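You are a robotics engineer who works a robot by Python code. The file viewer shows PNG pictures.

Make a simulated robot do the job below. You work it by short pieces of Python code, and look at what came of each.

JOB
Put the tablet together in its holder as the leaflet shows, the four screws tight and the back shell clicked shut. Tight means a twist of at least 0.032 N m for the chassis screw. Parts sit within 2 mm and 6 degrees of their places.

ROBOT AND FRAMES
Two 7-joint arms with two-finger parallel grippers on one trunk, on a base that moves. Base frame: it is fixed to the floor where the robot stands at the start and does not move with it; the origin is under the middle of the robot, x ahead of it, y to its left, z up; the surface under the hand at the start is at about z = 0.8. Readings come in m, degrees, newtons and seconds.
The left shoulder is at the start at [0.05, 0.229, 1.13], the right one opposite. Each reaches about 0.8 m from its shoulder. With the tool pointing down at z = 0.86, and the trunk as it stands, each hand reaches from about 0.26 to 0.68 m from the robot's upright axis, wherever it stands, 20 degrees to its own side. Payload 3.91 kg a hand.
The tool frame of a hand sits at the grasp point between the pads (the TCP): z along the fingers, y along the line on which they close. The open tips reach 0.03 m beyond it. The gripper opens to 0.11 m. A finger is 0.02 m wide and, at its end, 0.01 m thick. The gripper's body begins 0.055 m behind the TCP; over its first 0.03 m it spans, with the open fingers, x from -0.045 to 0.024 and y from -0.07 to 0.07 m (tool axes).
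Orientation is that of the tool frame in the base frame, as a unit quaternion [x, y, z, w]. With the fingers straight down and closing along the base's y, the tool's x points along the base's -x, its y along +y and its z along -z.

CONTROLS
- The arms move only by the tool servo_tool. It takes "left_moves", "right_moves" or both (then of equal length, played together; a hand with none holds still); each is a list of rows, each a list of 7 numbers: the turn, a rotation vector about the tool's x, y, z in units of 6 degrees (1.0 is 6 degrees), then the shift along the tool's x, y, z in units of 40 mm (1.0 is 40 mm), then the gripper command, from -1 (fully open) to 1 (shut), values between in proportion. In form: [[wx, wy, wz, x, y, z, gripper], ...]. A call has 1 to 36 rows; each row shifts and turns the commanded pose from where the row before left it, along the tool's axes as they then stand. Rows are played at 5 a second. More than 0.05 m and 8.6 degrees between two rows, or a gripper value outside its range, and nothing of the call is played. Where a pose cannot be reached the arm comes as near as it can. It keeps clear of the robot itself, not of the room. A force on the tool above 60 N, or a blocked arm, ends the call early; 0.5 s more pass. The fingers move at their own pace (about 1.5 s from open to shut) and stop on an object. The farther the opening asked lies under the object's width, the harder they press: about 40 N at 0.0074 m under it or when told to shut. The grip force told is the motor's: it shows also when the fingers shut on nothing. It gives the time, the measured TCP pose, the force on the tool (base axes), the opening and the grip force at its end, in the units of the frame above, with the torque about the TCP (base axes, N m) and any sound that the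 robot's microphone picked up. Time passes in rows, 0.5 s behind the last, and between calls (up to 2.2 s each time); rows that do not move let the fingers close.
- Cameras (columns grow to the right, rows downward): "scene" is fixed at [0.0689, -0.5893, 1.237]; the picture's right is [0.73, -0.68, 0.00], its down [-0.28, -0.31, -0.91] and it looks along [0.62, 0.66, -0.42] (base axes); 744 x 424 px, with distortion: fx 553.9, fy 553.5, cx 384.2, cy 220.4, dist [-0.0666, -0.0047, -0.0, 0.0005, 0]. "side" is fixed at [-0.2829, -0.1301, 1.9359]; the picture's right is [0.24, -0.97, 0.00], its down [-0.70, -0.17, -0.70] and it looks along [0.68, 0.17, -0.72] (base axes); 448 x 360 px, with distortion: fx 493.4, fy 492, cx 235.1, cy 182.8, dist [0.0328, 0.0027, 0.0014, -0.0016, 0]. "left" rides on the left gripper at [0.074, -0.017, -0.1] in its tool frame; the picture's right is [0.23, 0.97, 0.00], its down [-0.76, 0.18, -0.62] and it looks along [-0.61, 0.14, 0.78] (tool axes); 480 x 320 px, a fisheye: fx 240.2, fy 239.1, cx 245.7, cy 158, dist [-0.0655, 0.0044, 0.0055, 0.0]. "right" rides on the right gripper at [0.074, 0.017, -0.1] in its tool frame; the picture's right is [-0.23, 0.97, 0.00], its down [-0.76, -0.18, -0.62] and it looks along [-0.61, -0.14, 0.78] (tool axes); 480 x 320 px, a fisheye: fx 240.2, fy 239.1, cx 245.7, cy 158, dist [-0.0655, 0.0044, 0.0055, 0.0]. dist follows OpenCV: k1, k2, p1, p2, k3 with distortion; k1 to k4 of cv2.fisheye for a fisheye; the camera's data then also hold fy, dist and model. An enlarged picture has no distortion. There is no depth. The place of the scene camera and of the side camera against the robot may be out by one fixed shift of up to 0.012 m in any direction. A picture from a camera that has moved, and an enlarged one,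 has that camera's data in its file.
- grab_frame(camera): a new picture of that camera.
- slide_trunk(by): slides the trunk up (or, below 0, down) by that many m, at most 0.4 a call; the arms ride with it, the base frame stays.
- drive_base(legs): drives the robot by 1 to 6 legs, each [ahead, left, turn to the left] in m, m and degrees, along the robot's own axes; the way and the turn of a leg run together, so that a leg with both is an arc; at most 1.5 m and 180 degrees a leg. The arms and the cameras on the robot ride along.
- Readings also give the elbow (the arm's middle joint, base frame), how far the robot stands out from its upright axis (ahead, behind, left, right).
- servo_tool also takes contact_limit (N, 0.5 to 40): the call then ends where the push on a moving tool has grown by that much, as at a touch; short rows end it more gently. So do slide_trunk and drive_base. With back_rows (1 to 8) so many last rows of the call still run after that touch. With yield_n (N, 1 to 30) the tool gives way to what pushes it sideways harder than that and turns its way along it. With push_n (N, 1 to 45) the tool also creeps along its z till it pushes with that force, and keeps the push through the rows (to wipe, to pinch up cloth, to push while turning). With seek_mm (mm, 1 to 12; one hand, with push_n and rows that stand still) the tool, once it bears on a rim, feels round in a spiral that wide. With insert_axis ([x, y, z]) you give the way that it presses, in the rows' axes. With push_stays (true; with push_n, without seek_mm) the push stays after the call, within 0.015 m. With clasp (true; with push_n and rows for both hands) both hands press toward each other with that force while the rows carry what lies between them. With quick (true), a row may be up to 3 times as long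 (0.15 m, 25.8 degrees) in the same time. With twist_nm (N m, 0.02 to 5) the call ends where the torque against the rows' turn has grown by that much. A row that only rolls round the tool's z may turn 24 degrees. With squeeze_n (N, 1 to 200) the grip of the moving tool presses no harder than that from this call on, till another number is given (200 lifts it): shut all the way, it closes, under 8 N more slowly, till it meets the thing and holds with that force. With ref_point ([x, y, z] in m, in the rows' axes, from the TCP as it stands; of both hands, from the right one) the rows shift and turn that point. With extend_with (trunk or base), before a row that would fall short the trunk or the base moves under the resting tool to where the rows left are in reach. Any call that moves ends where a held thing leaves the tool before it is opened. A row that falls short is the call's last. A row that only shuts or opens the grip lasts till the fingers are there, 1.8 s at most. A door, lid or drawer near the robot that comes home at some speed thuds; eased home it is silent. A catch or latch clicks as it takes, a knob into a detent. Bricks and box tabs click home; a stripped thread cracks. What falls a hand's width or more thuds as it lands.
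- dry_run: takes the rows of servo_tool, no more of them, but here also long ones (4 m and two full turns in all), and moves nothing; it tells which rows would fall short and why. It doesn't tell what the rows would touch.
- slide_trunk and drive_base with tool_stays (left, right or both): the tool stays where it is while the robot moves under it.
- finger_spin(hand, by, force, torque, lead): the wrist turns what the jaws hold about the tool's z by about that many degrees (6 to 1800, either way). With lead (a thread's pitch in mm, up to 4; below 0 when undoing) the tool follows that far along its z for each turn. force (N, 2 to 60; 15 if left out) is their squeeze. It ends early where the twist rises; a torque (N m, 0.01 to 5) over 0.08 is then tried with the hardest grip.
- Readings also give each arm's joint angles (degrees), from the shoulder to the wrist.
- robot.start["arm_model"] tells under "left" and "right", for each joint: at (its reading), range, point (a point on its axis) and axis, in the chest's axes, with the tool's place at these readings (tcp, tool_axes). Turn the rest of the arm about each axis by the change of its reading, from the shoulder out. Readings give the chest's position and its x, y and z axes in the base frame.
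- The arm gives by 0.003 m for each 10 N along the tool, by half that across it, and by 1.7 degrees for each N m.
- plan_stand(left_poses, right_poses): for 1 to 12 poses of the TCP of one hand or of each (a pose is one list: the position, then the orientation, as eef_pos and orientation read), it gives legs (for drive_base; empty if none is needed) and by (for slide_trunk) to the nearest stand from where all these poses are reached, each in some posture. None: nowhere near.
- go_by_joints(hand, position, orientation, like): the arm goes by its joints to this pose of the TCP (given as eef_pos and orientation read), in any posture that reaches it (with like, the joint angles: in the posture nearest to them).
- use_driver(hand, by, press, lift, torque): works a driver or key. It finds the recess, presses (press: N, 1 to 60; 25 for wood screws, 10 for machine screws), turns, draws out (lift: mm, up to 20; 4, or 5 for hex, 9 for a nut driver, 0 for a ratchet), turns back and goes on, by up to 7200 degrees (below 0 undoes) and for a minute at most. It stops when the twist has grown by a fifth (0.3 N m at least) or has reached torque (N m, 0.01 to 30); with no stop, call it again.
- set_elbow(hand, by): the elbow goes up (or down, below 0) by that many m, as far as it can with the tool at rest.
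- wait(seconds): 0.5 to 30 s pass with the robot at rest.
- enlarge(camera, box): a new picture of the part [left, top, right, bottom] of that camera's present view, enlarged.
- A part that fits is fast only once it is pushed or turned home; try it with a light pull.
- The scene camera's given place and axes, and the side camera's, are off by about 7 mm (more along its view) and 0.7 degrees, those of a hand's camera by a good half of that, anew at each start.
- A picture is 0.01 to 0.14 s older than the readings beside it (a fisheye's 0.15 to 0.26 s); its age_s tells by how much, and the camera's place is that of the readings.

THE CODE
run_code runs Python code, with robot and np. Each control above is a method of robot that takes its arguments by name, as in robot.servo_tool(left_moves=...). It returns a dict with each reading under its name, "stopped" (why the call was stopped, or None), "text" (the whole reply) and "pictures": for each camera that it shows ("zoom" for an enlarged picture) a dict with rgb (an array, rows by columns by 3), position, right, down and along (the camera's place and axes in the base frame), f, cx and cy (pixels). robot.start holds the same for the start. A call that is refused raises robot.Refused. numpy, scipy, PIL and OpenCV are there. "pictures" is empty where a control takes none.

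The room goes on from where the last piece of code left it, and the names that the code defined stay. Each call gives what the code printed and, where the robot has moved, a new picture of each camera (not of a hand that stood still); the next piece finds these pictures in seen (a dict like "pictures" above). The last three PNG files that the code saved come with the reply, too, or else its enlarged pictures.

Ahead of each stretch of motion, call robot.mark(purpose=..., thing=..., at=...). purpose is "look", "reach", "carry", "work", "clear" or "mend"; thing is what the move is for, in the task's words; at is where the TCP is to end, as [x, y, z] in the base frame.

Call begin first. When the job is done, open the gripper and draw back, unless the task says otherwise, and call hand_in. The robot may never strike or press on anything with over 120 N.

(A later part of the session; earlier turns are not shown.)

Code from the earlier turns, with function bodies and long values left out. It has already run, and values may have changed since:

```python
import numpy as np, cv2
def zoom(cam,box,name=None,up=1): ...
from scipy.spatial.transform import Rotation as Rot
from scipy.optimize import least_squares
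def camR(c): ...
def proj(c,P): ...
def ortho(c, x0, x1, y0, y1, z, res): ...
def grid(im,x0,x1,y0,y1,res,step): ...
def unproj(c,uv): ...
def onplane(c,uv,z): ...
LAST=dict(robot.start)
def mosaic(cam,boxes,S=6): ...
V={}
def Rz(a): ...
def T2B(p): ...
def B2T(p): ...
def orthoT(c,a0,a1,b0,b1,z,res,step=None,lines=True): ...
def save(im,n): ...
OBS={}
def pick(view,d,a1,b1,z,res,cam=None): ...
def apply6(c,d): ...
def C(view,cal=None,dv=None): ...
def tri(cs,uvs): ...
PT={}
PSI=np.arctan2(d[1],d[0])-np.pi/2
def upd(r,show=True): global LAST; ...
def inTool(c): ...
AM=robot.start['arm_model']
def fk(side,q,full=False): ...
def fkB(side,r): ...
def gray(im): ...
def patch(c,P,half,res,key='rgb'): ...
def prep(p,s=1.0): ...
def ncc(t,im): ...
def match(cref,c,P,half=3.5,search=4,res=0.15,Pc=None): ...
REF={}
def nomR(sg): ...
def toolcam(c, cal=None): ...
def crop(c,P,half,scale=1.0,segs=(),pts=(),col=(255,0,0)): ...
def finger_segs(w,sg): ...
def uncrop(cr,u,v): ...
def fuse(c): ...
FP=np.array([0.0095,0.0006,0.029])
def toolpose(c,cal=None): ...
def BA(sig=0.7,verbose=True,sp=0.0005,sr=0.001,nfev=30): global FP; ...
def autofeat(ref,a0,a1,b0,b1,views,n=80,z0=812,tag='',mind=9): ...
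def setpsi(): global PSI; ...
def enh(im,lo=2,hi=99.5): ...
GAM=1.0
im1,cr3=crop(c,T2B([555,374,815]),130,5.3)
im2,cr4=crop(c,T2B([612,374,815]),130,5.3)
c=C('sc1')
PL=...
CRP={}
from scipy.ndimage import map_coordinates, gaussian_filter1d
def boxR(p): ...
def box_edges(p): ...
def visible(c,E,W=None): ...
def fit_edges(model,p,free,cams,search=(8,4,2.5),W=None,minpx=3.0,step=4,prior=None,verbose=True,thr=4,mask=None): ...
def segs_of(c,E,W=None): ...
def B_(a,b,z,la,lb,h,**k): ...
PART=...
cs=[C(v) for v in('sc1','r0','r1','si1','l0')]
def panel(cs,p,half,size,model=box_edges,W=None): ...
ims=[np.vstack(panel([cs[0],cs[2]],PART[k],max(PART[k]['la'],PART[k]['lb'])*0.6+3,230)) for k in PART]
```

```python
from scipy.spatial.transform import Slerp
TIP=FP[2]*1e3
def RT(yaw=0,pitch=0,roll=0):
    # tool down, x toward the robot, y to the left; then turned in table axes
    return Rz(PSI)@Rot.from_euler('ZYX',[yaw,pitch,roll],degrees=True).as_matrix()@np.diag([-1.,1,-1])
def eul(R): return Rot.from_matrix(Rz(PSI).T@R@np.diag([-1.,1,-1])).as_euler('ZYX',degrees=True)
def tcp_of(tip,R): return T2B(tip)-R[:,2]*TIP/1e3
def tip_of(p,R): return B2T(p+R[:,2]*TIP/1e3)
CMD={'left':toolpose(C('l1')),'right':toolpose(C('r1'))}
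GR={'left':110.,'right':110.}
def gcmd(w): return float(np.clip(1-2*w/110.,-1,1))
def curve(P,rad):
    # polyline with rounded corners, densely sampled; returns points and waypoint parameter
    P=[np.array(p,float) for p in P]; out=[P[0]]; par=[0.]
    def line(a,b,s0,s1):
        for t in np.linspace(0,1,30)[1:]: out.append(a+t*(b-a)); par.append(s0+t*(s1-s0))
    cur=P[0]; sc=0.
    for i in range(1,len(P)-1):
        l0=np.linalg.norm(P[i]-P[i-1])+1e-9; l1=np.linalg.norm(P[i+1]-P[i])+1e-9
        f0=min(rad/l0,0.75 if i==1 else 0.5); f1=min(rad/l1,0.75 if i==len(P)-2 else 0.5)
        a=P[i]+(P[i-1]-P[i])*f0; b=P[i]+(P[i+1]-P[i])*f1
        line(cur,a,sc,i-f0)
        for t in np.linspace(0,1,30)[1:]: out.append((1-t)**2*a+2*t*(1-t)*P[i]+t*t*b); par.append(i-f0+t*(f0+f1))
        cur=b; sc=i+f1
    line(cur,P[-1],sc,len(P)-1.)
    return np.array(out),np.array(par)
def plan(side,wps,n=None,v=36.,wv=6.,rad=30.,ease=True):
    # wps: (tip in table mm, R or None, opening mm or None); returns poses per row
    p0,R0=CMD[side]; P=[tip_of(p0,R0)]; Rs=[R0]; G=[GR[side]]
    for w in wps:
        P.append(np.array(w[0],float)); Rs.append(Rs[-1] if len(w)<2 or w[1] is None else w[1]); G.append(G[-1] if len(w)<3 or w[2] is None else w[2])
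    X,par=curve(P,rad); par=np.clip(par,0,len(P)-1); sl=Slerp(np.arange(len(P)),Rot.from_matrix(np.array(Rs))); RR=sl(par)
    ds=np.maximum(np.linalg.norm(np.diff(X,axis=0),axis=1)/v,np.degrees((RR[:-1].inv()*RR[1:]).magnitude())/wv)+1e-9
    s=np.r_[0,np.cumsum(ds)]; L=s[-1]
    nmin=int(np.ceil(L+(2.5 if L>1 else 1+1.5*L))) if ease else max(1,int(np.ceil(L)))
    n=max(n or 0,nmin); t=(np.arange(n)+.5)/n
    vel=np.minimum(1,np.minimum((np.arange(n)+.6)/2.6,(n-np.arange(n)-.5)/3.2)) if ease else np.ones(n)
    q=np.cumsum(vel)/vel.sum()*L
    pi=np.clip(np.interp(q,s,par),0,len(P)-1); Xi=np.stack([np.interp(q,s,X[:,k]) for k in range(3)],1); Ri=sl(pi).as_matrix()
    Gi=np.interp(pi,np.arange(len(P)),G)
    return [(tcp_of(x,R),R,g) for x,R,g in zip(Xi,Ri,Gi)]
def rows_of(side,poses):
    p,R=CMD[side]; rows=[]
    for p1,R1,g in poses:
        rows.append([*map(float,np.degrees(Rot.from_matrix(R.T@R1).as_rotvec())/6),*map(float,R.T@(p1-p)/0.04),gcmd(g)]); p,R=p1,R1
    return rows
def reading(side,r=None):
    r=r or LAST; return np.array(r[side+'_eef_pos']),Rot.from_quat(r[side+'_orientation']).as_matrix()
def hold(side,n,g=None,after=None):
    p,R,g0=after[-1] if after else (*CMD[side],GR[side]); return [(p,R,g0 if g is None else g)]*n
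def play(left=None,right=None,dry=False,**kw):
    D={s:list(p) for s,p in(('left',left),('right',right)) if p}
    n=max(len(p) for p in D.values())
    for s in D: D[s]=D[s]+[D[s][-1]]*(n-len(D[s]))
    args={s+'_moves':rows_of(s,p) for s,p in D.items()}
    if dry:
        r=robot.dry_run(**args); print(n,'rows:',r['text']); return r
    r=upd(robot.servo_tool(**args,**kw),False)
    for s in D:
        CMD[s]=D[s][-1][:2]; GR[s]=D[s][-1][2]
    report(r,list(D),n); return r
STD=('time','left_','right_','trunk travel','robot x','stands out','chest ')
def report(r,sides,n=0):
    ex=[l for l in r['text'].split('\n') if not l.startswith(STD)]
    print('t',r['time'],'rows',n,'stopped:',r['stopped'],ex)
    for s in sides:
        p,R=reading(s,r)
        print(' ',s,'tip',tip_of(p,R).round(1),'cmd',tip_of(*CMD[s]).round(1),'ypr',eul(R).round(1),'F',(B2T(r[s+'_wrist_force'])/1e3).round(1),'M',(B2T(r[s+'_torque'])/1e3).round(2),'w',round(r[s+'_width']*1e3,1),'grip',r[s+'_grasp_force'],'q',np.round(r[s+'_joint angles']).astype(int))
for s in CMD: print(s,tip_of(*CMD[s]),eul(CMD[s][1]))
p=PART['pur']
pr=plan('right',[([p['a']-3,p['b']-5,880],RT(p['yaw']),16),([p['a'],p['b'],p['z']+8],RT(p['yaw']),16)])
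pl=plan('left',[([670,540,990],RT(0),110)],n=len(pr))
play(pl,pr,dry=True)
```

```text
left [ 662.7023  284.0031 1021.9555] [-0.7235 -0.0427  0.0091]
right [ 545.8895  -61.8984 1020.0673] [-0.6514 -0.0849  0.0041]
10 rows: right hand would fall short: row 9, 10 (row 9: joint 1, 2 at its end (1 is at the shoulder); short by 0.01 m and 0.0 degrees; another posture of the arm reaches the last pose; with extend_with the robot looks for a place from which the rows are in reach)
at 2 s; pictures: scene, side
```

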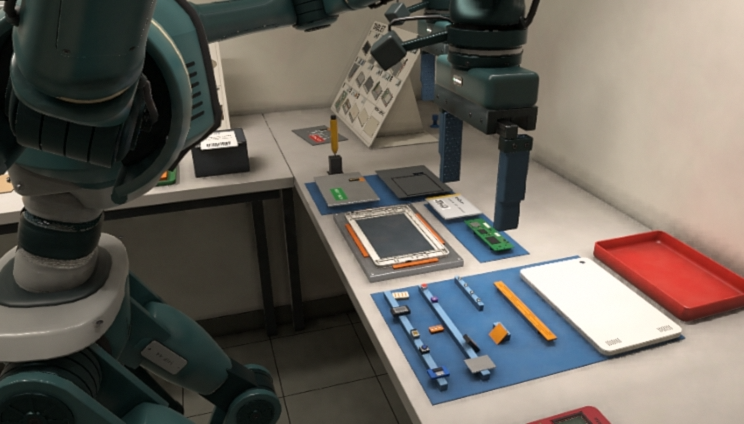

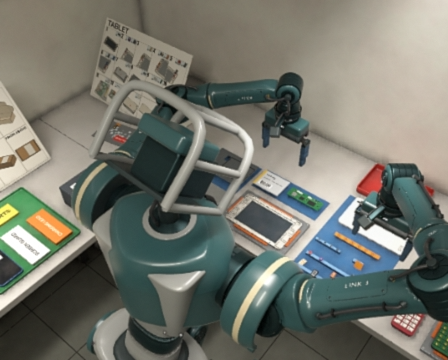

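```python
def chest(dz=0):
    Rc=Rz(np.radians(-24.98)); return np.array([0.2443,0.1481,1.1305+dz]),Rc
def ik(side,p,R,q0,dz=0,cen=0.0,ch=None,fix=None):
    pc,Rc=ch or chest(dz); pt=Rc.T@(p-pc); Rt=Rc.T@R; rg=np.array(AM[side]['range']); mid=rg.mean(1); half=(rg[:,1]-rg[:,0])/2
    def res(q):
        P,RR=fk(side,q)
        return np.r_[(P-pt)*1e3,Rot.from_matrix(Rt.T@RR).as_rotvec()*300,cen*((q-mid)/half)**3,0.002*(q-q0)]
    s=least_squares(res,np.clip(q0,rg[:,0]+.01,rg[:,1]-.01),bounds=(rg[:,0],rg[:,1]),max_nfev=60)
    return s.x,np.linalg.norm(s.fun[:6]),np.minimum(s.x-rg[:,0],rg[:,1]-s.x).min()
TG=[('pur',(570,78,815),0),('usb',(517,-58,814),0),('p_cam',(627,373,818),0),('p_jack',(539,373,818),0),('p_spk',(543,195,818),0),('flex',(672,25,813),90),('scr',(637,342,820),0)]
for name,q0 in (('flipped',[-40,125,28,115,122,-74,38]),('normal -',[100,40,-100,100,100,-80,30]),('normal +',[100,40,-100,100,-80,80,-150])):
  for dz in (0,-0.1):
    print(name,dz)
    for n,t,yaw in TG:
        R=RT(yaw); q,e,m=ik('right',tcp_of(t,R),R,np.array(q0,float),dz,cen=1.0)
        print('  ',n,q.round(0),'err %.1f margin %.0f'%(e,m),'elbow z %.2f'%(fk('right',q,True)[2][3][2]+1.13+dz))
```

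```text
flipped 0
   pur [-66. 147.  43. 114.  98. -51.  69.] err 17.9 margin 0 elbow z 1.23
   usb [-54. 128.  23. 122.  91. -48.  57.] err 0.0 margin 12 elbow z 1.23
   p_cam [-66. 147.  59. 117.  99. -46.  77.] err 249.1 margin 0 elbow z 1.23
   p_jack [-66. 147.  61. 126.  96. -47.  86.] err 232.1 margin 0 elbow z 1.23
   p_spk [-66. 147.  52. 122.  95. -52.  81.] err 92.1 margin 0 elbow z 1.23
   flex [-66. 147.  39.  94. 111. -50. -46.] err 34.6 margin 0 elbow z 1.22
   scr [-66. 147.  58. 116. 100. -47.  75.] err 226.7 margin 0 elbow z 1.23
flipped -0.1
   pur [-59. 144.  53. 113. 108. -65.  65.] err 0.0 margin 3 elbow z 1.16
   usb [-37. 122.  27. 126. 104. -65.  49.] err 0.0 margin 18 elbow z 1.16
   p_cam [-66. 147.  70. 115. 104. -56.  76.] err 221.8 margin 0 elbow z 1.13
   p_jack [-66. 147.  73. 123. 104. -58.  85.] err 204.1 margin 0 elbow z 1.13
   p_spk [-66. 147.  68. 119. 103. -67.  80.] err 57.5 margin 0 elbow z 1.13
   flex [-64. 146.  52.  89. 113. -69. -47.] err 0.0 margin 1 elbow z 1.13
   scr [-66. 147.  69. 113. 105. -58.  74.] err 199.1 margin 0 elbow z 1.13
normal - 0
   pur [ 81.  42. -97. 111.  79. -80.  69.] err 0.0 margin 33 elbow z 1.09
   usb [ 69.  70. -86. 122.  76. -81.  52.] err 0.0 margin 22 elbow z 1.09
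   p_cam [ 79. -15. -93.  53.  81. -84.  68.] err 0.0 margin 8 elbow z 1.07
   p_jack [ 80. -10. -97.  77.  82. -83.  88.] err 0.0 margin 13 elbow z 1.08
   p_spk [  84.   22. -101.  107.   81.  -79.   85.] err 0.0 margin 36 elbow z 1.10
   flex [ 80.  39. -93.  86.  83. -80. -43.] err 0.0 margin 35 elbow z 1.09
   scr [ 80.  -9. -94.  59.  83. -83.  68.] err 0.0 margin 14 elbow z 1.08
normal - -0.1
   pur [ 99.  43. -99. 113.  94. -84.  69.] err 0.0 margin 31 elbow z 1.06
   usb [ 92.  72. -92. 126.  91. -90.  53.] err 0.0 margin 18 elbow z 1.03
   p_cam [ 93. -14. -94.  57.  95. -88.  70.] err 0.0 margin 9 elbow z 1.05
   p_jack [ 97. -10. -96.  80.  98. -85.  88.] err 0.0 margin 13 elbow z 1.06
   p_spk [ 100.   23. -100.  110.   97.  -81.   85.] err 0.0 margin 34 elbow z 1.08
   flex [ 95.  40. -98.  89.  94. -86. -43.] err 0.0 margin 29 elbow z 1.05
   scr [ 94.  -8. -95.  62.  96. -87.  69.] err 0.0 margin 15 elbow z 1.05
normal + 0
   pur [  84.   42. -101.  111.  -99.   78. -111.] err 0.0 margin 33 elbow z 1.10
   usb [  74.   70.  -91.  122. -104.   79. -127.] err 0.0 margin 22 elbow z 1.09
   p_cam [  82.  -15.  -97.   53.  -94.   81. -111.] err 0.0 margin 8 elbow z 1.08
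   p_jack [  83.  -10. -100.   77.  -95.   80.  -92.] err 0.0 margin 13 elbow z 1.09
   p_spk [  87.   22. -104.  107.  -97.   76.  -94.] err 0.0 margin 37 elbow z 1.11
   flex [ 113.   24. -147.  110. -107.   40. -172.] err 117.2 margin 0 elbow z 1.23
   scr [  83.  -10.  -98.   59.  -92.   80. -112.] err 0.0 margin 13 elbow z 1.09
normal + -0.1
   pur [ 100.   43. -101.  114.  -85.   83. -111.] err 0.0 margin 30 elbow z 1.07
   usb [  94.   72.  -93.  126.  -89.   89. -127.] err 0.0 margin 18 elbow z 1.04
   p_cam [  95.  -14.  -97.   57.  -81.   86. -110.] err 0.0 margin 9 elbow z 1.06
   p_jack [ 99. -10. -98.  80. -79.  82. -92.] err 0.0 margin 13 elbow z 1.08
   p_spk [ 103.   23. -102.  110.  -81.   79.  -95.] err 0.0 margin 34 elbow z 1.09
   flex [ 127.   24. -147.  118.  -99.   42. -172.] err 142.6 margin 0 elbow z 1.19
   scr [  97.   -9.  -98.   62.  -80.   85. -111.] err 0.0 margin 14 elbow z 1.06
at 2 s; pictures: none, as the robot has not moved
```

```python
q0=np.array(LAST['right_joint angles']); p=PART['pur']; R=RT(p['yaw'])
pc,Rc=chest()
for zt in (900,):
    q1,e,m=ik('right',tcp_of([p['a']-5,p['b']-5,zt],R),R,np.array([84,42,-99,111,82,-80,69.]),cen=0.3); print(q1,e,m)
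    for t in np.linspace(0,1,11):
        P,RR,pts=fk('right',q0+t*(q1-q0),True)
        print(round(t,1),tip_of(pc+Rc@P,Rc@RR).round(0),eul(Rc@RR).round(0),'elbow',B2T(pc+Rc@pts[3]).round(0))
```

```text
[ 94.7743  44.6066 -97.7044 114.8057  91.2768 -84.6305  71.9738] 0.00012083719636733248 29.194303347135502
0.0 [ 546.  -64. 1021.] [-1.  0. -0.] elbow [ 304. -228. 1310.]
0.1 [ 536. -119. 1020.] [-13.  -2.   3.] elbow [ 258. -257. 1287.]
0.2 [ 523. -151. 1003.] [-22.  -1.   8.] elbow [ 226. -280. 1250.]
0.3 [ 515. -158.  976.] [-28.   1.  13.] elbow [ 210. -295. 1204.]
0.4 [ 516. -142.  947.] [-30.   5.  17.] elbow [ 214. -303. 1158.]
0.5 [ 524. -106.  922.] [-29.   9.  21.] elbow [ 235. -303. 1118.]
0.6 [535. -60. 906.] [-25.  11.  22.] elbow [ 271. -295. 1089.]
0.7 [544. -11. 898.] [-19.  11.  21.] elbow [ 316. -280. 1077.]
0.8 [550.  32. 895.] [-13.   9.  17.] elbow [ 364. -259. 1083.]
0.9 [556.  61. 896.] [-8.  5. 10.] elbow [ 407. -232. 1107.]
1.0 [565.  73. 900.] [-3. -0.  0.] elbow [ 441. -200. 1147.]
at 2 s; pictures: none, as the robot has not moved
```

```python
def mark(purpose,thing,tip,R=None):
    robot.mark(purpose=purpose,thing=thing,at=[round(float(x),4) for x in tcp_of(tip,RT() if R is None else R)])
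tp=tcp_of([p['a']-5,p['b']-5,900],R)
mark('reach','purple sensor',[p['a'],p['b'],815])
r=upd(robot.go_by_joints(hand='right',position=list(map(float,tp)),orientation=list(map(float,Rot.from_matrix(R).as_quat())),like=list(map(float,q1))),False)
CMD['right']=(tp,R); report(r,['right','left']); print(r['chest position'])
V['r2']=fuse(mosaic('right',[[150,0,480,190]]))
```

```text
t 6.9 rows 0 stopped: None []
  right tip [566.1  72.8 900.5] cmd [565.2  72.8 900. ] ypr [-2.8  0.1 -0. ] F [ 0.1 -0.   0. ] M [-0.01  0.03  0.03] w 110.1 grip 0.1 q [ 92  45 -95 115  90 -86  72]
  left tip [ 662.6  284.2 1020.4] cmd [ 662.7  284.  1022. ] ypr [-0.8 -0.1  0. ] F [-0.5 -0.2  0.2] M [0.01 0.03 0.  ] w 109.8 grip 0.0 q [  96   17  -78   79  -87  104 -117]
[0.2452, 0.1492, 1.1317]
at 7 s; pictures: scene, right, side, 183_zoom.png, 184_zoom.png, 185_zoom.png
```

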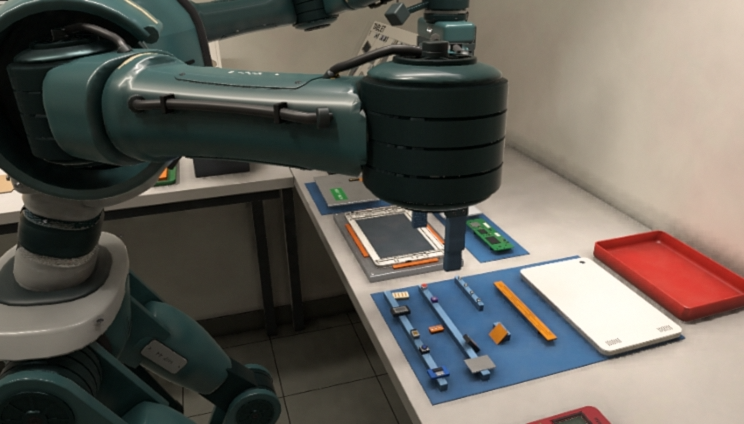

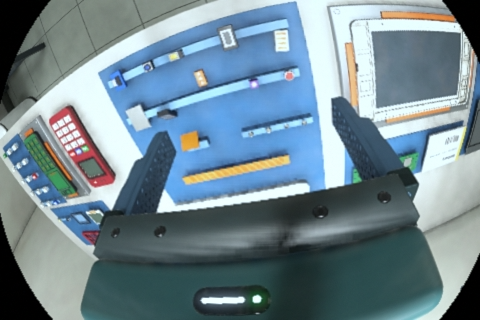

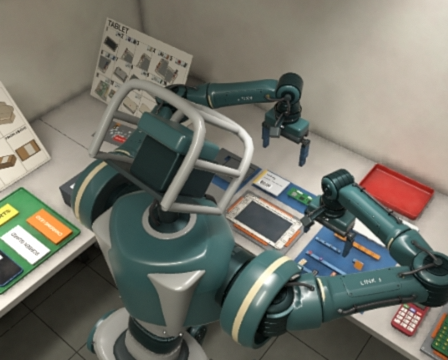

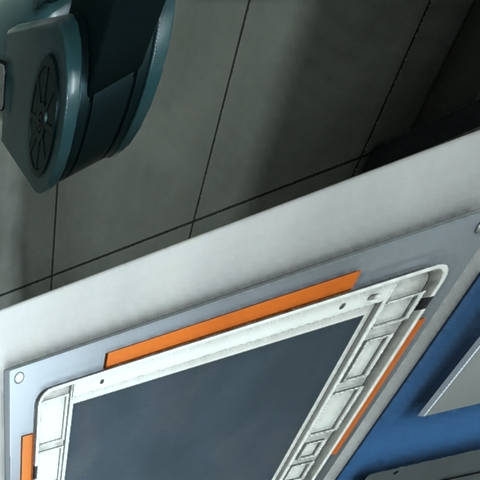

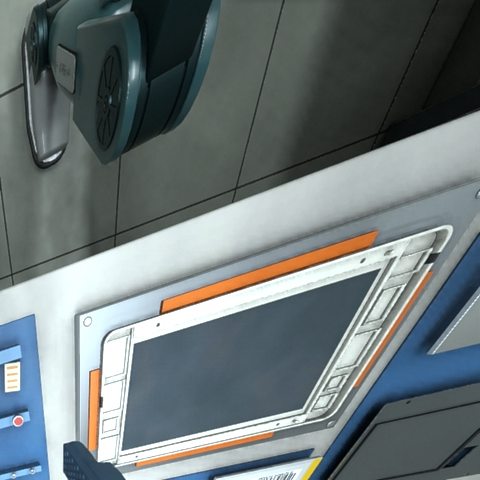

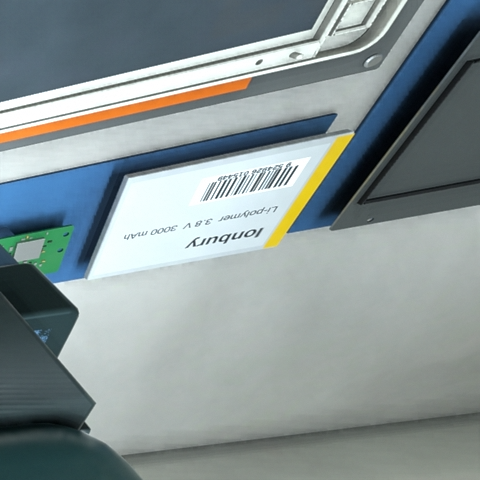

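```python
def occluded(c,Pb):
    # is a base-frame point hidden behind this hand's fingers or body?
    if c['cam'] not in('left','right'): return np.zeros(np.shape(Pb)[:-1],bool)
    p,R=toolpose(c); X=(np.asarray(Pb)-p)@R*1e3; o=toolcam(c)['position']*1e3; w=c['width']*500; d=X-o; out=np.zeros(X.shape[:-1],bool)
    B=[([-12,w-1.5,-2],[12,w+12,31]),([-12,-w-12,-2],[12,-w+1.5,31]),([-13,w-1.5,-60],[13,w+19,0]),([-13,-w-19,-60],[13,-w+1.5,0]),([-48,-75,-90],[27,75,-50])]
    for lo,hi in B:
        t0=(np.array(lo)-o)/(d+1e-12); t1=(np.array(hi)-o)/(d+1e-12)
        out|=(np.minimum(t0,t1).max(-1)<np.minimum(np.maximum(t0,t1).min(-1),1))
    return out
GONE=set()
def match_map(c,search=3,thr=0.85,half=3):
    ob={}
    for n,X in PT.items():
        if n in GONE or n not in REF or occluded(c,X): continue
        cr=C(REF[n]); P=B2T(X)
        if (REF[n],n) not in OBS: continue
        Pr=B2T(onplane(cr,OBS[(REF[n],n)],X[2]))
        m=match(cr,c,Pr,half=half,search=search,Pc=P)
        if m and m[0]>thr: ob[n]=m[1]
    return ob
ob=match_map(C('r2')); print(len(ob))
for n,u in ob.items(): OBS[('r2',n)]=u
BA()
for (v,n) in list(OBS):
    if v=='r2' and np.linalg.norm(proj(C(v),PT[n])-OBS[(v,n)])>2: del OBS[(v,n)]
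BA(verbose=False); setpsi()
for n in ('rvNL','rvNR','rvFL','rvFR','hNL','hNR','hFL','hFR'): print(n,B2T(PT[n]).round(2))
save(enh(orthoT(C('r2'),515,650,170,230,815.3,0.11,5,lines=False)),'a.png')
```

```text
43
scene [-0.77 -0.33  0.04] [ 0.35 -0.61  9.22] sd [0.05 0.06 0.07] [0.72 1.59 1.12]
side [0.03 0.07 0.08] [-2.16 -3.99 -3.95] sd [0.07 0.07 0.05] [1.67 1.98 1.95]
left [-0.45 -0.2   0.14] [ 2.01 -2.56  4.05] sd [0.08 0.07 0.05] [0.22 1.03 1.29]
right [-0.18  0.01 -0.2 ] [-1.95 -1.1  -6.32] sd [0.08 0.06 0.05] [0.2  1.03 1.29]
FP [ 9.582   0.6802 29.8338] [0.0628 0.107  1.6249] fres max 2.9 it 6 pt sd [0.5  0.57 1.7 ]
l0 92 rms 0.60 max 2.0 [-0.84 -0.01  0.33]
l1 65 rms 0.40 max 1.5 [ 0.8  -0.61 -0.7 ]
r0 60 rms 0.62 max 1.6 [-0.32  0.01  0.27]
r1 67 rms 0.65 max 2.8 [ 0.89  0.08 -0.58]
r2 43 rms 2.41 max 14.8 [-0.38  0.47  0.57]
sc0 88 rms 0.41 max 1.4 
sc1 86 rms 0.39 max 0.8 
si0 82 rms 0.41 max 1.6 
si1 68 rms 0.36 max 1.7 
psi -24.39303741748866
rvNL [512.74 393.88 811.89]
rvNR [512.92 174.09 811.87]
rvFL [653.03 393.69 812.01]
rvFR [653.13 174.33 811.92]
hNL [528.36 341.89 816.09]
hNR [528.29 222.07 816.  ]
hFL [637.53 341.91 816.26]
hFR [637.41 221.88 816.28]
at 7 s; pictures: a.png
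```

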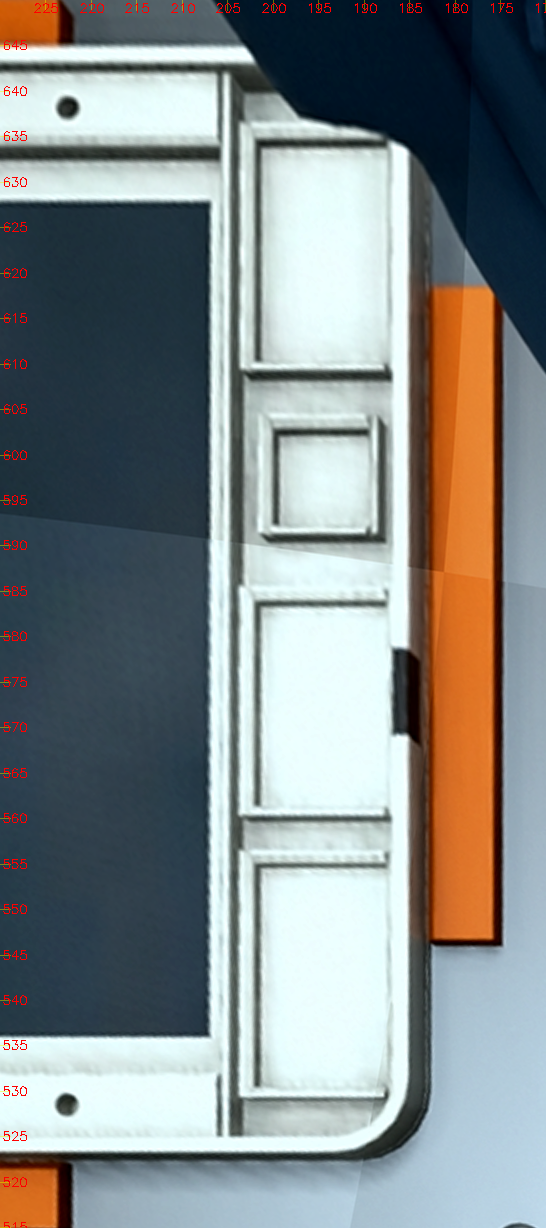

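```python
A0,B0=np.mean([B2T(PT[n])[:2] for n in('rvNL','rvNR','rvFL','rvFR')],0); print(A0,B0)
def nomask(c,X): return not occluded(c,T2B(X))
STAT=dict(rail1=B_(517.5,23,811.4,8.5,200,10),rail2=B_(569.5,23,811.4,8.5,200,10),rail3=B_(625.5,88,811.4,7.5,80,10),
 mat1=B_(665,24,801,333,229,1,toponly=1),mat2=B_(628,503,801,273,172,1,toponly=1),mat3=B_(733,287,801,90,238,1,toponly=1),
 plate=B_(A0,B0,811.6,150,230,11,toponly=1),glass=B_(A0,B0-1,813,92,152,0.1,toponly=1),
 gN=B_(A0-64.3,B0,814.5,8,120,3),gF=B_(A0+64.3,B0,814.5,8,120,3),gL=B_(A0,B0+104.3,814.5,72,8,3),gR=B_(A0,B0-104.3,814.5,72,8,3))
vs=('sc1','r0','r1','r2','si1','l0','l1'); cs=[C(v) for v in vs]
for k in STAT:
    print(k,end=' '); fr=['a','b','z','la','lb']+([] if STAT[k].get('toponly') else ['h'])
    STAT[k]=fit_edges(box_edges,STAT[k],fr,cs,search=(10,5,3,2),prior=dict(h=.5,z=1),step=10,mask=nomask)
def draw(c,E,im=None,col=(255,0,0)):
    im=c['rgb'].copy() if im is None else im
    for a,b in segs_of(c,E):
        uv=proj(c,np.linspace(a,b,25)); cv2.polylines(im,[np.round(uv*16).astype(np.int32)],False,col,1,cv2.LINE_AA,4)
    return im
c=C('r2'); im=draw(c,np.vstack([box_edges(p) for p in STAT.values()])); save(im[0:900,1350:2850],'a.png')
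```

```text
582.9536485153469 283.99748931203703
rail1 {'a': 517.77, 'b': 24.14, 'z': 811.18, 'la': 8.82, 'lb': 199.76, 'h': 9.56, 'med': 0.25, 'n': 782}
rail2 {'a': 569.79, 'b': 24.07, 'z': 811.26, 'la': 8.83, 'lb': 199.73, 'h': 9.45, 'med': 0.19, 'n': 864}
rail3 {'a': 627.85, 'b': 89.07, 'z': 811.59, 'la': 7.09, 'lb': 79.99, 'h': 9.9, 'med': 0.17, 'n': 456}
mat1 {'a': 664.44, 'b': 24.09, 'z': 801.16, 'la': 333.85, 'lb': 229.99, 'med': 0.26, 'n': 614}
mat2 {'a': 629.44, 'b': 510.84, 'z': 796.49, 'la': 280.59, 'lb': 175.12, 'med': 0.07, 'n': 71}
mat3 {'a': 738.33, 'b': 286.97, 'z': 800.39, 'la': 81.05, 'lb': 236.71, 'med': 0.32, 'n': 259}
plate {'a': 582.79, 'b': 283.77, 'z': 812.0, 'la': 150.64, 'lb': 230.44, 'med': 0.36, 'n': 793}
glass {'a': 582.91, 'b': 284.24, 'z': 812.82, 'la': 93.25, 'lb': 151.82, 'med': 0.16, 'n': 364}
gN {'a': 519.04, 'b': 283.57, 'z': 817.71, 'la': 7.85, 'lb': 118.66, 'h': 3.47, 'med': 0.17, 'n': 315}
gF {'a': 647.44, 'b': 284.08, 'z': 814.71, 'la': 7.32, 'lb': 120.06, 'h': 1.23, 'med': 0.25, 'n': 376}
gL {'a': 583.82, 'b': 390.34, 'z': 811.01, 'la': 71.27, 'lb': 6.58, 'h': 1.65, 'med': 0.4, 'n': 256}
gR {'a': 582.95, 'b': 180.82, 'z': 814.35, 'la': 71.99, 'lb': 9.36, 'h': 2.81, 'med': 0.12, 'n': 263}
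at 7 s; pictures: a.png
```

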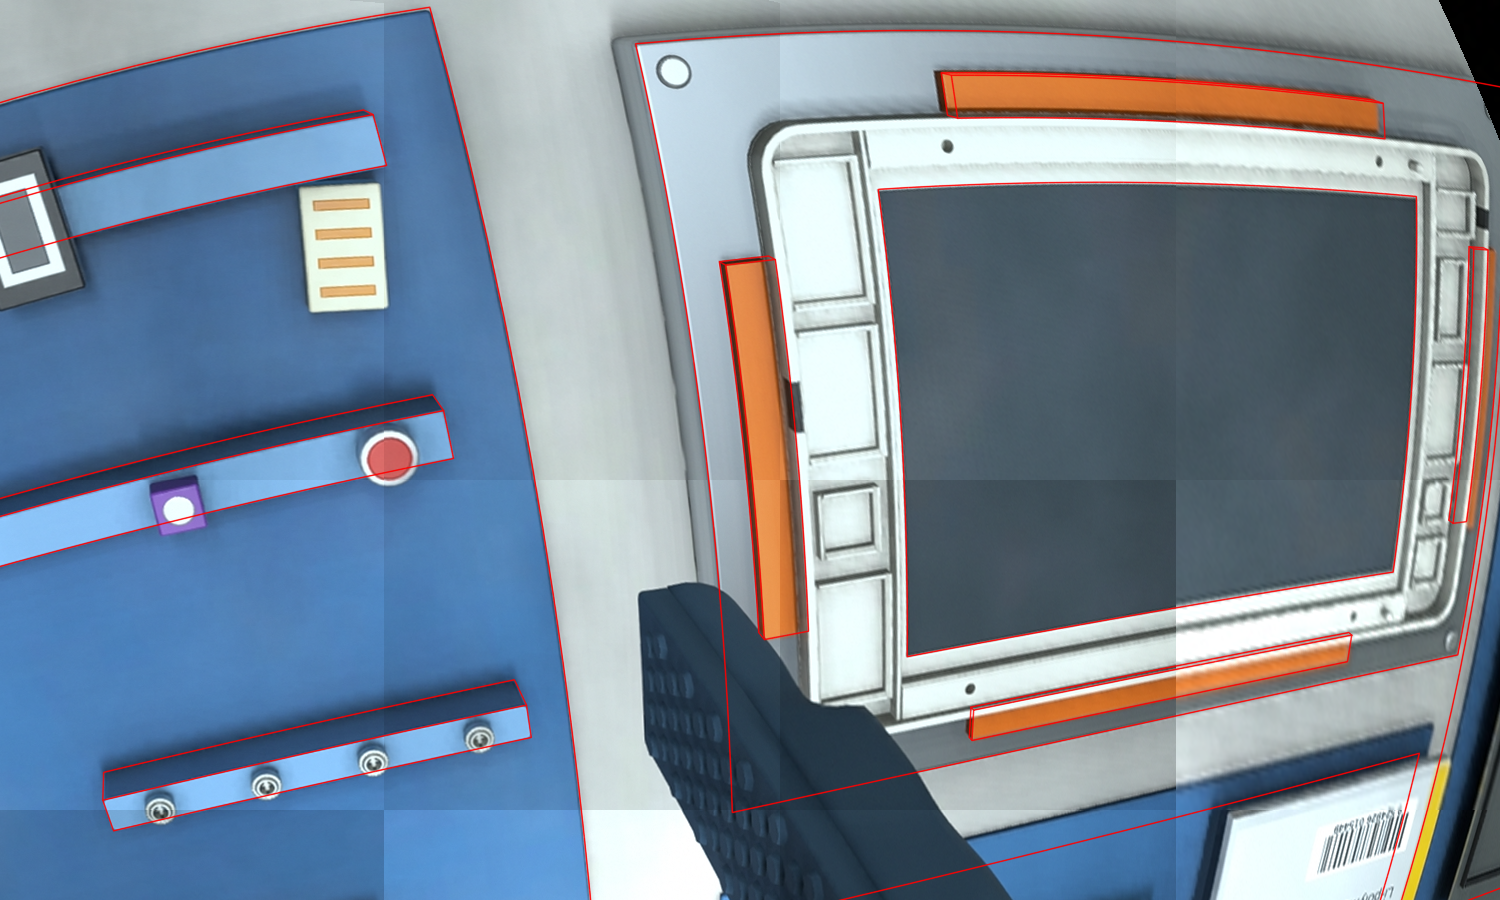

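```python
HM=dict(a=A0,b=B0,zg=814.4,gu=68.3,gv=108.2,gl=60,gs=36,hg=2.6,fa=A0,fb=B0,zr=817.8,ru=60,rv=100,rt=1.8,zf=812.9,lu=46,lv=76,zl=816.1,eu=50.3,dv=78.4,dt=1.5)
UP=[0,0,1]
def holder_edges(p,glass=True):
    E=[]; a,b=p['a'],p['b']; fa,fb=p['fa'],p['fb']
    for s in(1,-1):
        for z,nz in((p['zg'],1),(p['zg']-p['hg'],-1)):
            E.append(([a+s*p['gu'],b-p['gl'],z],[a+s*p['gu'],b+p['gl'],z],[s,0,0],[0,0,nz]))
            E.append(([a-p['gs'],b+s*p['gv'],z],[a+p['gs'],b+s*p['gv'],z],[0,s,0],[0,0,nz]))
            for t in(1,-1):
                E.append(([a+s*p['gu'],b+t*p['gl'],z],[a+s*(p['gu']-7),b+t*p['gl'],z],[0,t,0],[0,0,nz]))
                E.append(([a+t*p['gs'],b+s*p['gv'],z],[a+t*p['gs'],b+s*(p['gv']-7),z],[t,0,0],[0,0,nz]))
        for d,k in((0,1),(p['rt'],-1)):
            E.append(([fa+s*(p['ru']-d),fb-110,p['zr']],[fa+s*(p['ru']-d),fb+110,p['zr']],[s*k,0,0],UP))
            E.append(([fa-62,fb+s*(p['rv']-d),p['zr']],[fa+62,fb+s*(p['rv']-d),p['zr']],[0,s*k,0],UP))
        if glass:
            E.append(([fa+s*p['lu'],fb-90,p['zf']],[fa+s*p['lu'],fb+90,p['zf']],UP,UP))
            E.append(([fa-55,fb+s*p['lv'],p['zf']],[fa+55,fb+s*p['lv'],p['zf']],UP,UP))
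            E.append(([fa+s*p['eu'],fb-90,p['zl']],[fa+s*p['eu'],fb+90,p['zl']],[-s,0,0],[-s,0,0]))
            E.append(([fa-58,fb+s*p['dv'],p['zl']],[fa+58,fb+s*p['dv'],p['zl']],[0,-s,0],[0,-s,0]))
            E.append(([fa-58,fb+s*(p['dv']+p['dt']),p['zl']],[fa+58,fb+s*(p['dv']+p['dt']),p['zl']],[0,s,0],[0,s,0]))
    return np.array(E,float)
def occl_boxes():
    p=HM; O=[]; a,b=p['fa'],p['fb']
    for s in(1,-1):
        O.append(B_(a+s*(p['ru']-p['rt']/2),b,p['zr'],p['rt'],196,6)); O.append(B_(a,b+s*(p['rv']-p['rt']/2),p['zr'],116,p['rt'],6))
        O.append(B_(a+s*54.4,b,p['zl'],8,158,4)); O.append(B_(a,b+s*(p['dv']+p['dt']/2),p['zl'],116,p['dt'],4))
    return O+[q for k,q in PART.items() if not q.get('held')]+[STAT[k] for k in('rail1','rail2','rail3')]
def hidden(c,X,skip=None,shr=0.12):
    X=np.atleast_2d(X); o=B2T(c['position']); out=occluded(c,T2B(X))
    for q in occl_boxes():
        if q is skip or (skip is not None and q.get('name')==skip): continue
        R=boxR(q); ce=np.array([q['a'],q['b'],q['z']]); oo=(o-ce)@R; d=(X-ce)@R-oo
        lo=np.array([-q['la']/2+shr,-q['lb']/2+shr,-q['h']]); hi=np.array([q['la']/2-shr,q['lb']/2-shr,-shr])
        t0=(lo-oo)/(d+1e-12); t1=(hi-oo)/(d+1e-12)
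        out|=np.minimum(t0,t1).max(-1)<np.minimum(np.maximum(t0,t1).min(-1),1-0.8/np.linalg.norm(d,axis=1))
    return out
for k in PART: PART[k]['name']=k
def edge_obs(c,E,sr,step=8,W=None,mask=None,thr=4,minsep=3.5):
    W=W or T2B; f1,f2=visible(c,E,W); I=[];TS=[]
    for i,e in enumerate(E):
        if max(f1[i],f2[i])<0.02: continue
        q=W(np.linspace(e[0],e[1],6))
        if (((q-c['position'])@c['along'])<0.02).any(): continue
        L=np.linalg.norm(np.diff(proj(c,q),axis=0),axis=1).sum()
        if L<4: continue
        if 0<f1[i]<0.12 and f2[i]>0.3 and abs(e[2]@e[3])<0.5: continue   # side face seen too thin
        n=min(60,max(1,int(L*0.8/step))); I+=[i]*n; TS+=list((np.arange(n)+.5)/n*0.8+0.1)
    if not I: return np.zeros((0,7))
    I=np.array(I); TS=np.array(TS); X=E[I,0]+TS[:,None]*(E[I,1]-E[I,0]); uv=proj(c,W(X)); H,Wd=c['rgb'].shape[:2]
    k=(uv[:,0]>sr+5)&(uv[:,0]<Wd-sr-5)&(uv[:,1]>sr+5)&(uv[:,1]<H-sr-5)
    if 'ok' in c: k&=c['ok'][np.clip(uv[:,1],0,H-1).astype(int),np.clip(uv[:,0],0,Wd-1).astype(int)]
    if mask is not None: k&=~mask(c,X)
    I,TS,X,uv=I[k],TS[k],X[k],uv[k]
    if len(I)==0: return np.zeros((0,7))
    tn=proj(c,W(X+1e-3*(E[I,1]-E[I,0])))-uv; tn/=np.linalg.norm(tn,axis=1,keepdims=True); nr=np.stack([-tn[:,1],tn[:,0]],1)
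    o=np.arange(-sr-3,sr+3.01,0.25); prof=0
    for k in(-2.5,-1.25,0,1.25,2.5):
        q=(uv[:,None]+o[None,:,None]*nr[:,None]+k*tn[:,None]).astype(np.float32)
        prof=prof+cv2.remap(c['rgb'],q[...,0],q[...,1],cv2.INTER_CUBIC).astype(float)/5
    g=np.linalg.norm(gaussian_filter1d(prof,3,axis=1,order=1),axis=2)*4
    pk=(g[:,1:-1]>=g[:,2:])&(g[:,1:-1]>g[:,:-2]); gw=np.where(pk&(np.abs(o[1:-1])<=sr),g[:,1:-1]**0.7*np.exp(-0.5*(o[1:-1]/(0.8*sr))**2),0); j=gw.argmax(1)+1; m=np.arange(len(I))
    a,b,d=g[m,j-1],g[m,j],g[m,j+1]; off=o[j]+0.25*(a-d)/(2*(a-2*b+d)-1e-9); k=(gw.max(1)>0)&(b>thr)
    return np.c_[I,TS,uv+off[:,None]*nr,nr,np.minimum(1,b/20)][k]
def edge_res(c,E,s,W=None):
    W=W or T2B; i=s[:,0].astype(int); X=E[i,0]+s[:,1:2]*(E[i,1]-E[i,0])
    return ((proj(c,W(X))-s[:,2:4])*s[:,4:6]).sum(1)*np.sqrt(s[:,6])
def fit_edges(model,p,free,cams,search=(8,4,2.5),W=None,step=4,prior=None,verbose=True,thr=4,mask=None):
    p=dict(p); p0=dict(p)
    for sr in search:
        E=model(p); S=[edge_obs(c,E,sr,step,W,mask,thr) for c in cams]
        def res(x):
            q={**p,**dict(zip(free,x))}; E=model(q)
            return np.concatenate([edge_res(c,E,s,W) for c,s in zip(cams,S) if len(s)]+[[(q[k]-p0[k])/((prior or {}).get(k,20.)) for k in free]])
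        sol=least_squares(res,[p.get(k,0) for k in free],loss='cauchy',f_scale=0.7 if sr<5 else 2.0)
        p.update(dict(zip(free,map(float,sol.x))))
    p['med']=float(np.median(np.abs(sol.fun))); p['n']=len(sol.fun)
    if verbose: print({k:round(p[k],2) for k in list(free)+['med','n']})
    return p
HM=fit_edges(holder_edges,HM,[k for k in HM if k not in('med','n')],cs,search=(4,3,2),step=10,mask=hidden)
for k in('rail1','rail2','rail3'): STAT[k]=fit_edges(box_edges,STAT[k],['a','b','z','la','lb','h'],cs,search=(3,2),step=10,mask=hidden)
```

```text
{'a': 583.07, 'b': 284.16, 'zg': 814.54, 'gu': 68.11, 'gv': 108.1, 'gl': 60.04, 'gs': 36.1, 'hg': 2.85, 'fa': 583.03, 'fb': 284.13, 'zr': 817.9, 'ru': 60.22, 'rv': 100.09, 'rt': 1.73, 'zf': 812.92, 'lu': 46.46, 'lv': 75.94, 'zl': 815.5, 'eu': 51.02, 'dv': 78.42, 'dt': 1.0, 'med': 0.25, 'n': 3426}
{'a': 517.74, 'b': 24.14, 'z': 811.24, 'la': 8.83, 'lb': 199.76, 'h': 9.51, 'med': 0.21, 'n': 588}
{'a': 569.79, 'b': 24.07, 'z': 811.25, 'la': 8.84, 'lb': 199.73, 'h': 9.43, 'med': 0.19, 'n': 774}
{'a': 627.88, 'b': 89.08, 'z': 811.55, 'la': 7.08, 'lb': 79.98, 'h': 9.91, 'med': 0.16, 'n': 434}
at 7 s; pictures: none, as the robot has not moved
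```

```python
GLASS=True
def all_edges(skip=()):
    E=[holder_edges(HM,GLASS)]+[box_edges(STAT[k]) for k in('rail1','rail2','rail3')]
    E+=[box_edges(q) for k,q in PART.items() if not q.get('held') and not q.get('noloc') and k not in skip and not q.get('round')]
    return np.vstack(E)
def localize(c0,skip=(),verbose=True,search=3,usepts=True):
    ob=match_map(c0,search=search) if usepts else {}
    Xp=np.array([PT[n] for n in ob]).reshape(-1,3); U=np.array(list(ob.values())).reshape(-1,2); E=all_edges(skip); d=np.zeros(6); p0,R0=toolpose(c0)
    def pri(d,c): return np.r_[(toolpose(c)[0]-p0)/0.0008,d[:3]/0.002]
    def res(d,S):
        c=apply6(c0,d); r=[pri(d,c)]
        if len(U): r.append(((proj(c,Xp)-U)/1.3).ravel())
        if S is not None and len(S): r.append(edge_res(c,E,S)/1.5)
        return np.concatenate(r)
    if len(U)>=2: d=least_squares(res,d,args=(None,),x_scale=1e-3,loss='cauchy',f_scale=2).x
    for sr in((6,4,3) if len(U)>=4 else (16,10,6,4,3)):
        S=edge_obs(apply6(c0,d),E,sr,10,mask=hidden)
        sol=least_squares(res,d,args=(S,),x_scale=1e-3,loss='cauchy',f_scale=0.6 if sr<5 else 1.5); d=sol.x
    c=apply6(c0,d); p,R=toolpose(c); c['tip']=tip_of(p,R); c['R']=R
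    if verbose:
        e=np.linalg.norm(proj(c,Xp)-U,axis=1) if len(U) else np.array([0])
        print('  loc: pts %d med %.2f, edges %d med %.2f'%(len(U),np.median(e),len(S),np.median(np.abs(edge_res(c,E,S))) if len(S) else 0),'tip',c['tip'].round(2),'ypr',eul(R).round(2),'| reading',tip_of(p0,R0).round(2),'| cmd',tip_of(*CMD[c['cam']]).round(2),eul(CMD[c['cam']][1]).round(2))
    return c
HIST=[]
def look(side,box=None,skip=(),**k):
    box=box or ([150,0,384,156] if side=='right' else [100,0,334,156])
    m=fuse(mosaic(side,[box])); c=localize(C(m),skip,**k)
    HIST.append(dict(side=side,t=LAST['time'],tip=c['tip'],R=c['R'],read=toolpose(C(m)),cmd=CMD[side],q=LAST[side+'_joint angles']))
    return c
c=localize(C('r2',None,{}))
for k in('pur','red','ant','org'):
    fr=['a','b','z','la','h']+([] if k=='red' else ['lb','yaw']); print(k,end=' ')
    PART[k]=fit_edges(box_edges,PART[k],fr,[C(v) for v in('sc1','r1','r2','si1','l0')],search=(5,3,2),prior=dict(h=1,z=1),mask=hidden)
p=PART['pur']; R=RT(p['yaw'])
pr=plan('right',[([p['a'],p['b'],p['z']+6],R,16)],n=10)
pl=plan('left',[([670,540,990],RT(0),110)],n=len(pr))
mark('reach','purple sensor',[p['a'],p['b'],815])
r=play(pl,pr)
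c=look('right')
im,_=crop(c,T2B([p['a'],p['b'],p['z']]),250,2,segs_of(c,box_edges(p))); save(im,'a.png')
```

```text
loc: pts 43 med 0.36, edges 1483 med 0.27 tip [565.43  72.94 900.88] ypr [-2.89 -0.04 -0.05] | reading [566.08  72.7  900.29] | cmd [565.18  72.77 900.  ] [-2.66  0.    0.  ]
pur {'a': 570.39, 'b': 77.71, 'z': 816.92, 'la': 7.53, 'h': 5.21, 'lb': 7.91, 'yaw': -2.8, 'med': 0.25, 'n': 172}
red {'a': 569.99, 'b': 112.88, 'z': 816.24, 'la': 9.68, 'h': 4.98, 'med': 0.34, 'n': 92}
ant {'a': 535.34, 'b': 114.66, 'z': 806.86, 'la': 21.72, 'h': 5.29, 'lb': 12.9, 'yaw': -9.41, 'med': 0.18, 'n': 325}
org {'a': 551.95, 'b': 26.97, 'z': 806.82, 'la': 16.74, 'h': 5.55, 'lb': 8.76, 'yaw': 0.78, 'med': 0.26, 'n': 294}
t 9.8 rows 10 stopped: None ["left joints allow a turn about the tool's z of: [20.0, -310.0]", "right joints allow a turn about the tool's z of: [100.0, -240.0]"]
  left tip [671.3 541.  991. ] cmd [670. 540. 990.] ypr [-0.1 -0.  -0.1] F [-0.6  0.4  0.5] M [ 0.   -0.03 -0.01] w 109.8 grip 0.0 q [  95   52  -83   88  -88  101 -144]
  right tip [571.5  78.2 822.9] cmd [570.4  77.7 822.9] ypr [-2.9 -0.2  0.1] F [ 0.1 -0.4  0.7] M [-0.    0.01 -0.01] w 16.0 grip 0.0 q [  84   42 -100  111   80  -79   72]
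  loc: pts 10 med 1.01, edges 470 med 0.39 tip [571.41  77.92 822.71] ypr [-2.91 -0.26 -0.24] | reading [571.15  77.97 822.52] | cmd [570.39  77.71 822.92] [-2.8  0.   0. ]
at 10 s; pictures: scene, right, left, side, a.png
```

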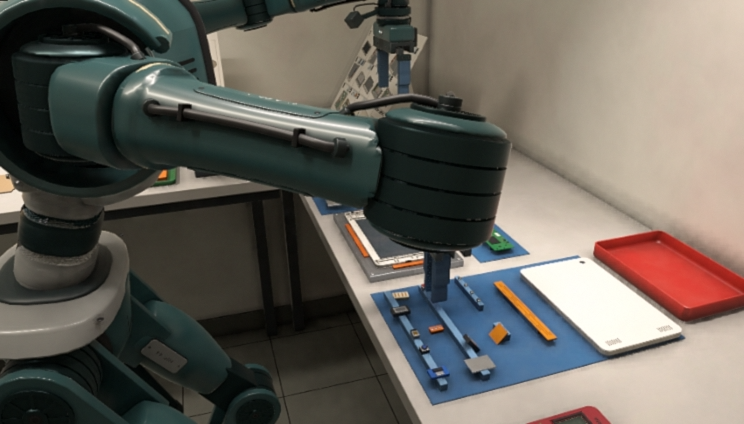

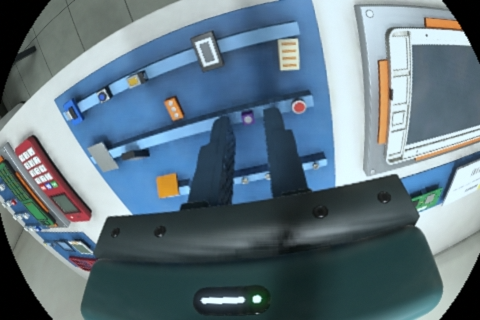

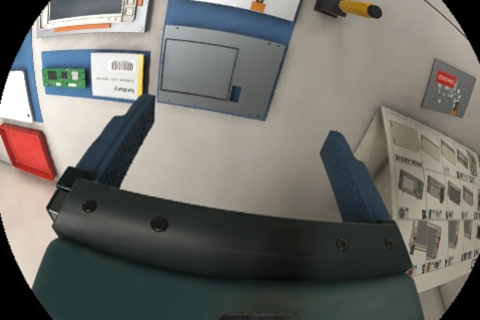

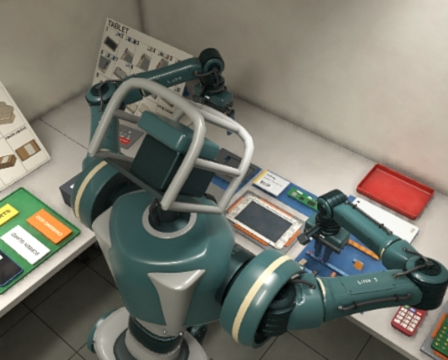

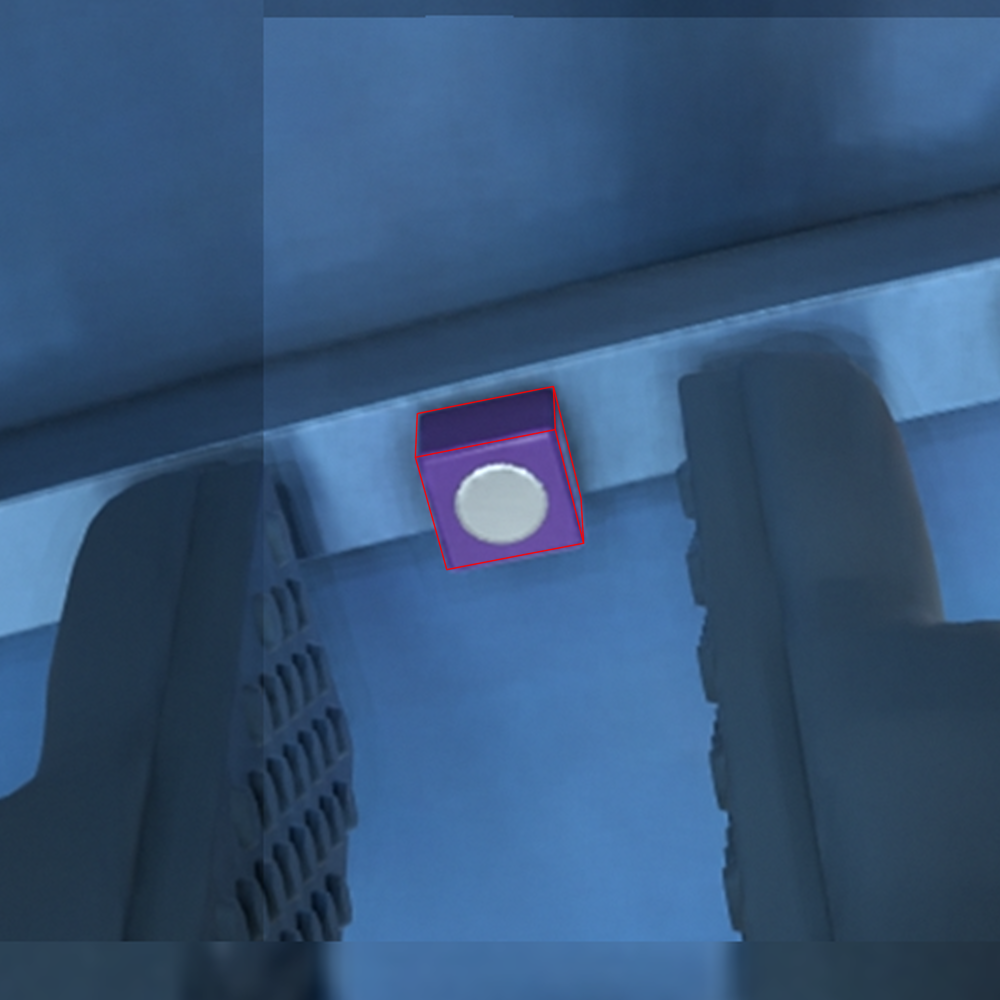

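```python
def rebase(side,c):
    # take the pose seen by the camera as the pose from which the next rows start
    CMD[side]=(tcp_of(c['tip'],c['R']),c['R'])
def inhand(c,q):
    # pose of a box in the tool frame: rotation and place of its top middle (mm from the tip)
    Rt=Rz(PSI).T@c['R']; return dict(R=Rt.T@boxR(q),t=Rt.T@(np.array([q['a'],q['b'],q['z']])-c['tip']))
def held_box(c,q,g):
    Rt=Rz(PSI).T@c['R']; o=c['tip']+Rt@g['t']; y,pi,ro=Rot.from_matrix(Rt@g['R']).as_euler('ZYX',degrees=True)
    return {**q,'a':o[0],'b':o[1],'z':o[2],'yaw':y,'pitch':pi,'roll':ro}
def tool_for(g,top,Rb=np.eye(3)):
    Rt=Rb@g['R'].T; return np.array(top,float)-Rt@g['t'],Rz(PSI)@Rt
def fmask(c,X): return occluded2(c,T2B(X))
def occluded2(c,Pb,m=0.3):
    if c['cam'] not in('left','right'): return np.zeros(np.shape(Pb)[:-1],bool)
    p,R=toolpose(c); X=(np.asarray(Pb)-p)@R*1e3; o=toolcam(c)['position']*1e3; w=c['width']*500; d=X-o; out=np.zeros(X.shape[:-1],bool)
    for lo,hi in [([-10.3,w-m,-60],[10.3,w+12,TIP+.3]),([-10.3,-w-12,-60],[10.3,-w+m,TIP+.3]),([-48,-75,-90],[27,75,-50])]:
        t0=(np.array(lo)-o)/(d+1e-12); t1=(np.array(hi)-o)/(d+1e-12)
        out|=(np.minimum(t0,t1).max(-1)<np.minimum(np.maximum(t0,t1).min(-1),1))
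    return out
def view(c,q,half=220,sc=2,extra=(),gam=0.75,name='a.png',P=None):
    global GAM
    GAM=gam; S=segs_of(c,box_edges(q)) if q else []
    im,cr=crop(c,T2B(P if P is not None else [q['a'],q['b'],q['z']]),half,sc,S)
    for E in extra:
        for a,b in segs_of(c,E):
            uv=(proj(c,np.linspace(a,b,10))-cr[:2])*sc; cv2.polylines(im,[np.round(uv*16).astype(np.int32)],False,(0,255,0),1,cv2.LINE_AA,4)
    if name: save(im,name)
    return im
def gone(q,m=6):
    for n,X in PT.items():
        P=B2T(X); l=(P-[q['a'],q['b'],q['z']])@boxR(q)
        if abs(l[0])<q['la']/2+m and abs(l[1])<q['lb']/2+m: GONE.add(n)
rebase('right',c)
pr=plan('right',[([p['a'],p['b'],p['z']-2.0],R,16)],n=3)
pr+=hold('right',1,after=pr)+hold('right',1,0,after=pr)
r=play(None,pr,squeeze_n=8)
gone(p)
c=look('right',skip=['pur'])
q=fit_edges(box_edges,p,['a','b','yaw'],[c],search=(6,3,2),mask=fmask); view(c,q,150,3)
G=inhand(c,q); print(G['t'])
```

```text
t 11.3 rows 5 stopped: None ["right joints allow a turn about the tool's z of: [100.0, -240.0]"]
  right tip [570.1  78.1 815. ] cmd [570.4  77.7 814.9] ypr [-2.8  0.2  0.4] F [ 0.1 -0.5  0.5] M [ 0.   -0.01  0.  ] w 7.3 grip 17.2 q [  83   42 -100  110   80  -78   72]
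  loc: pts 9 med 1.10, edges 421 med 0.37 tip [570.17  78.2  815.46] ypr [-2.87  0.03  0.12] | reading [570.24  77.66 814.57] | cmd [570.39  77.71 814.92] [-2.8  0.   0. ]
{'a': 570.43, 'b': 77.62, 'yaw': -3.67, 'med': 0.34, 'n': 37}
[-0.2873 -0.5542 -1.454 ]
at 11 s; pictures: scene, right, side, a.png
```

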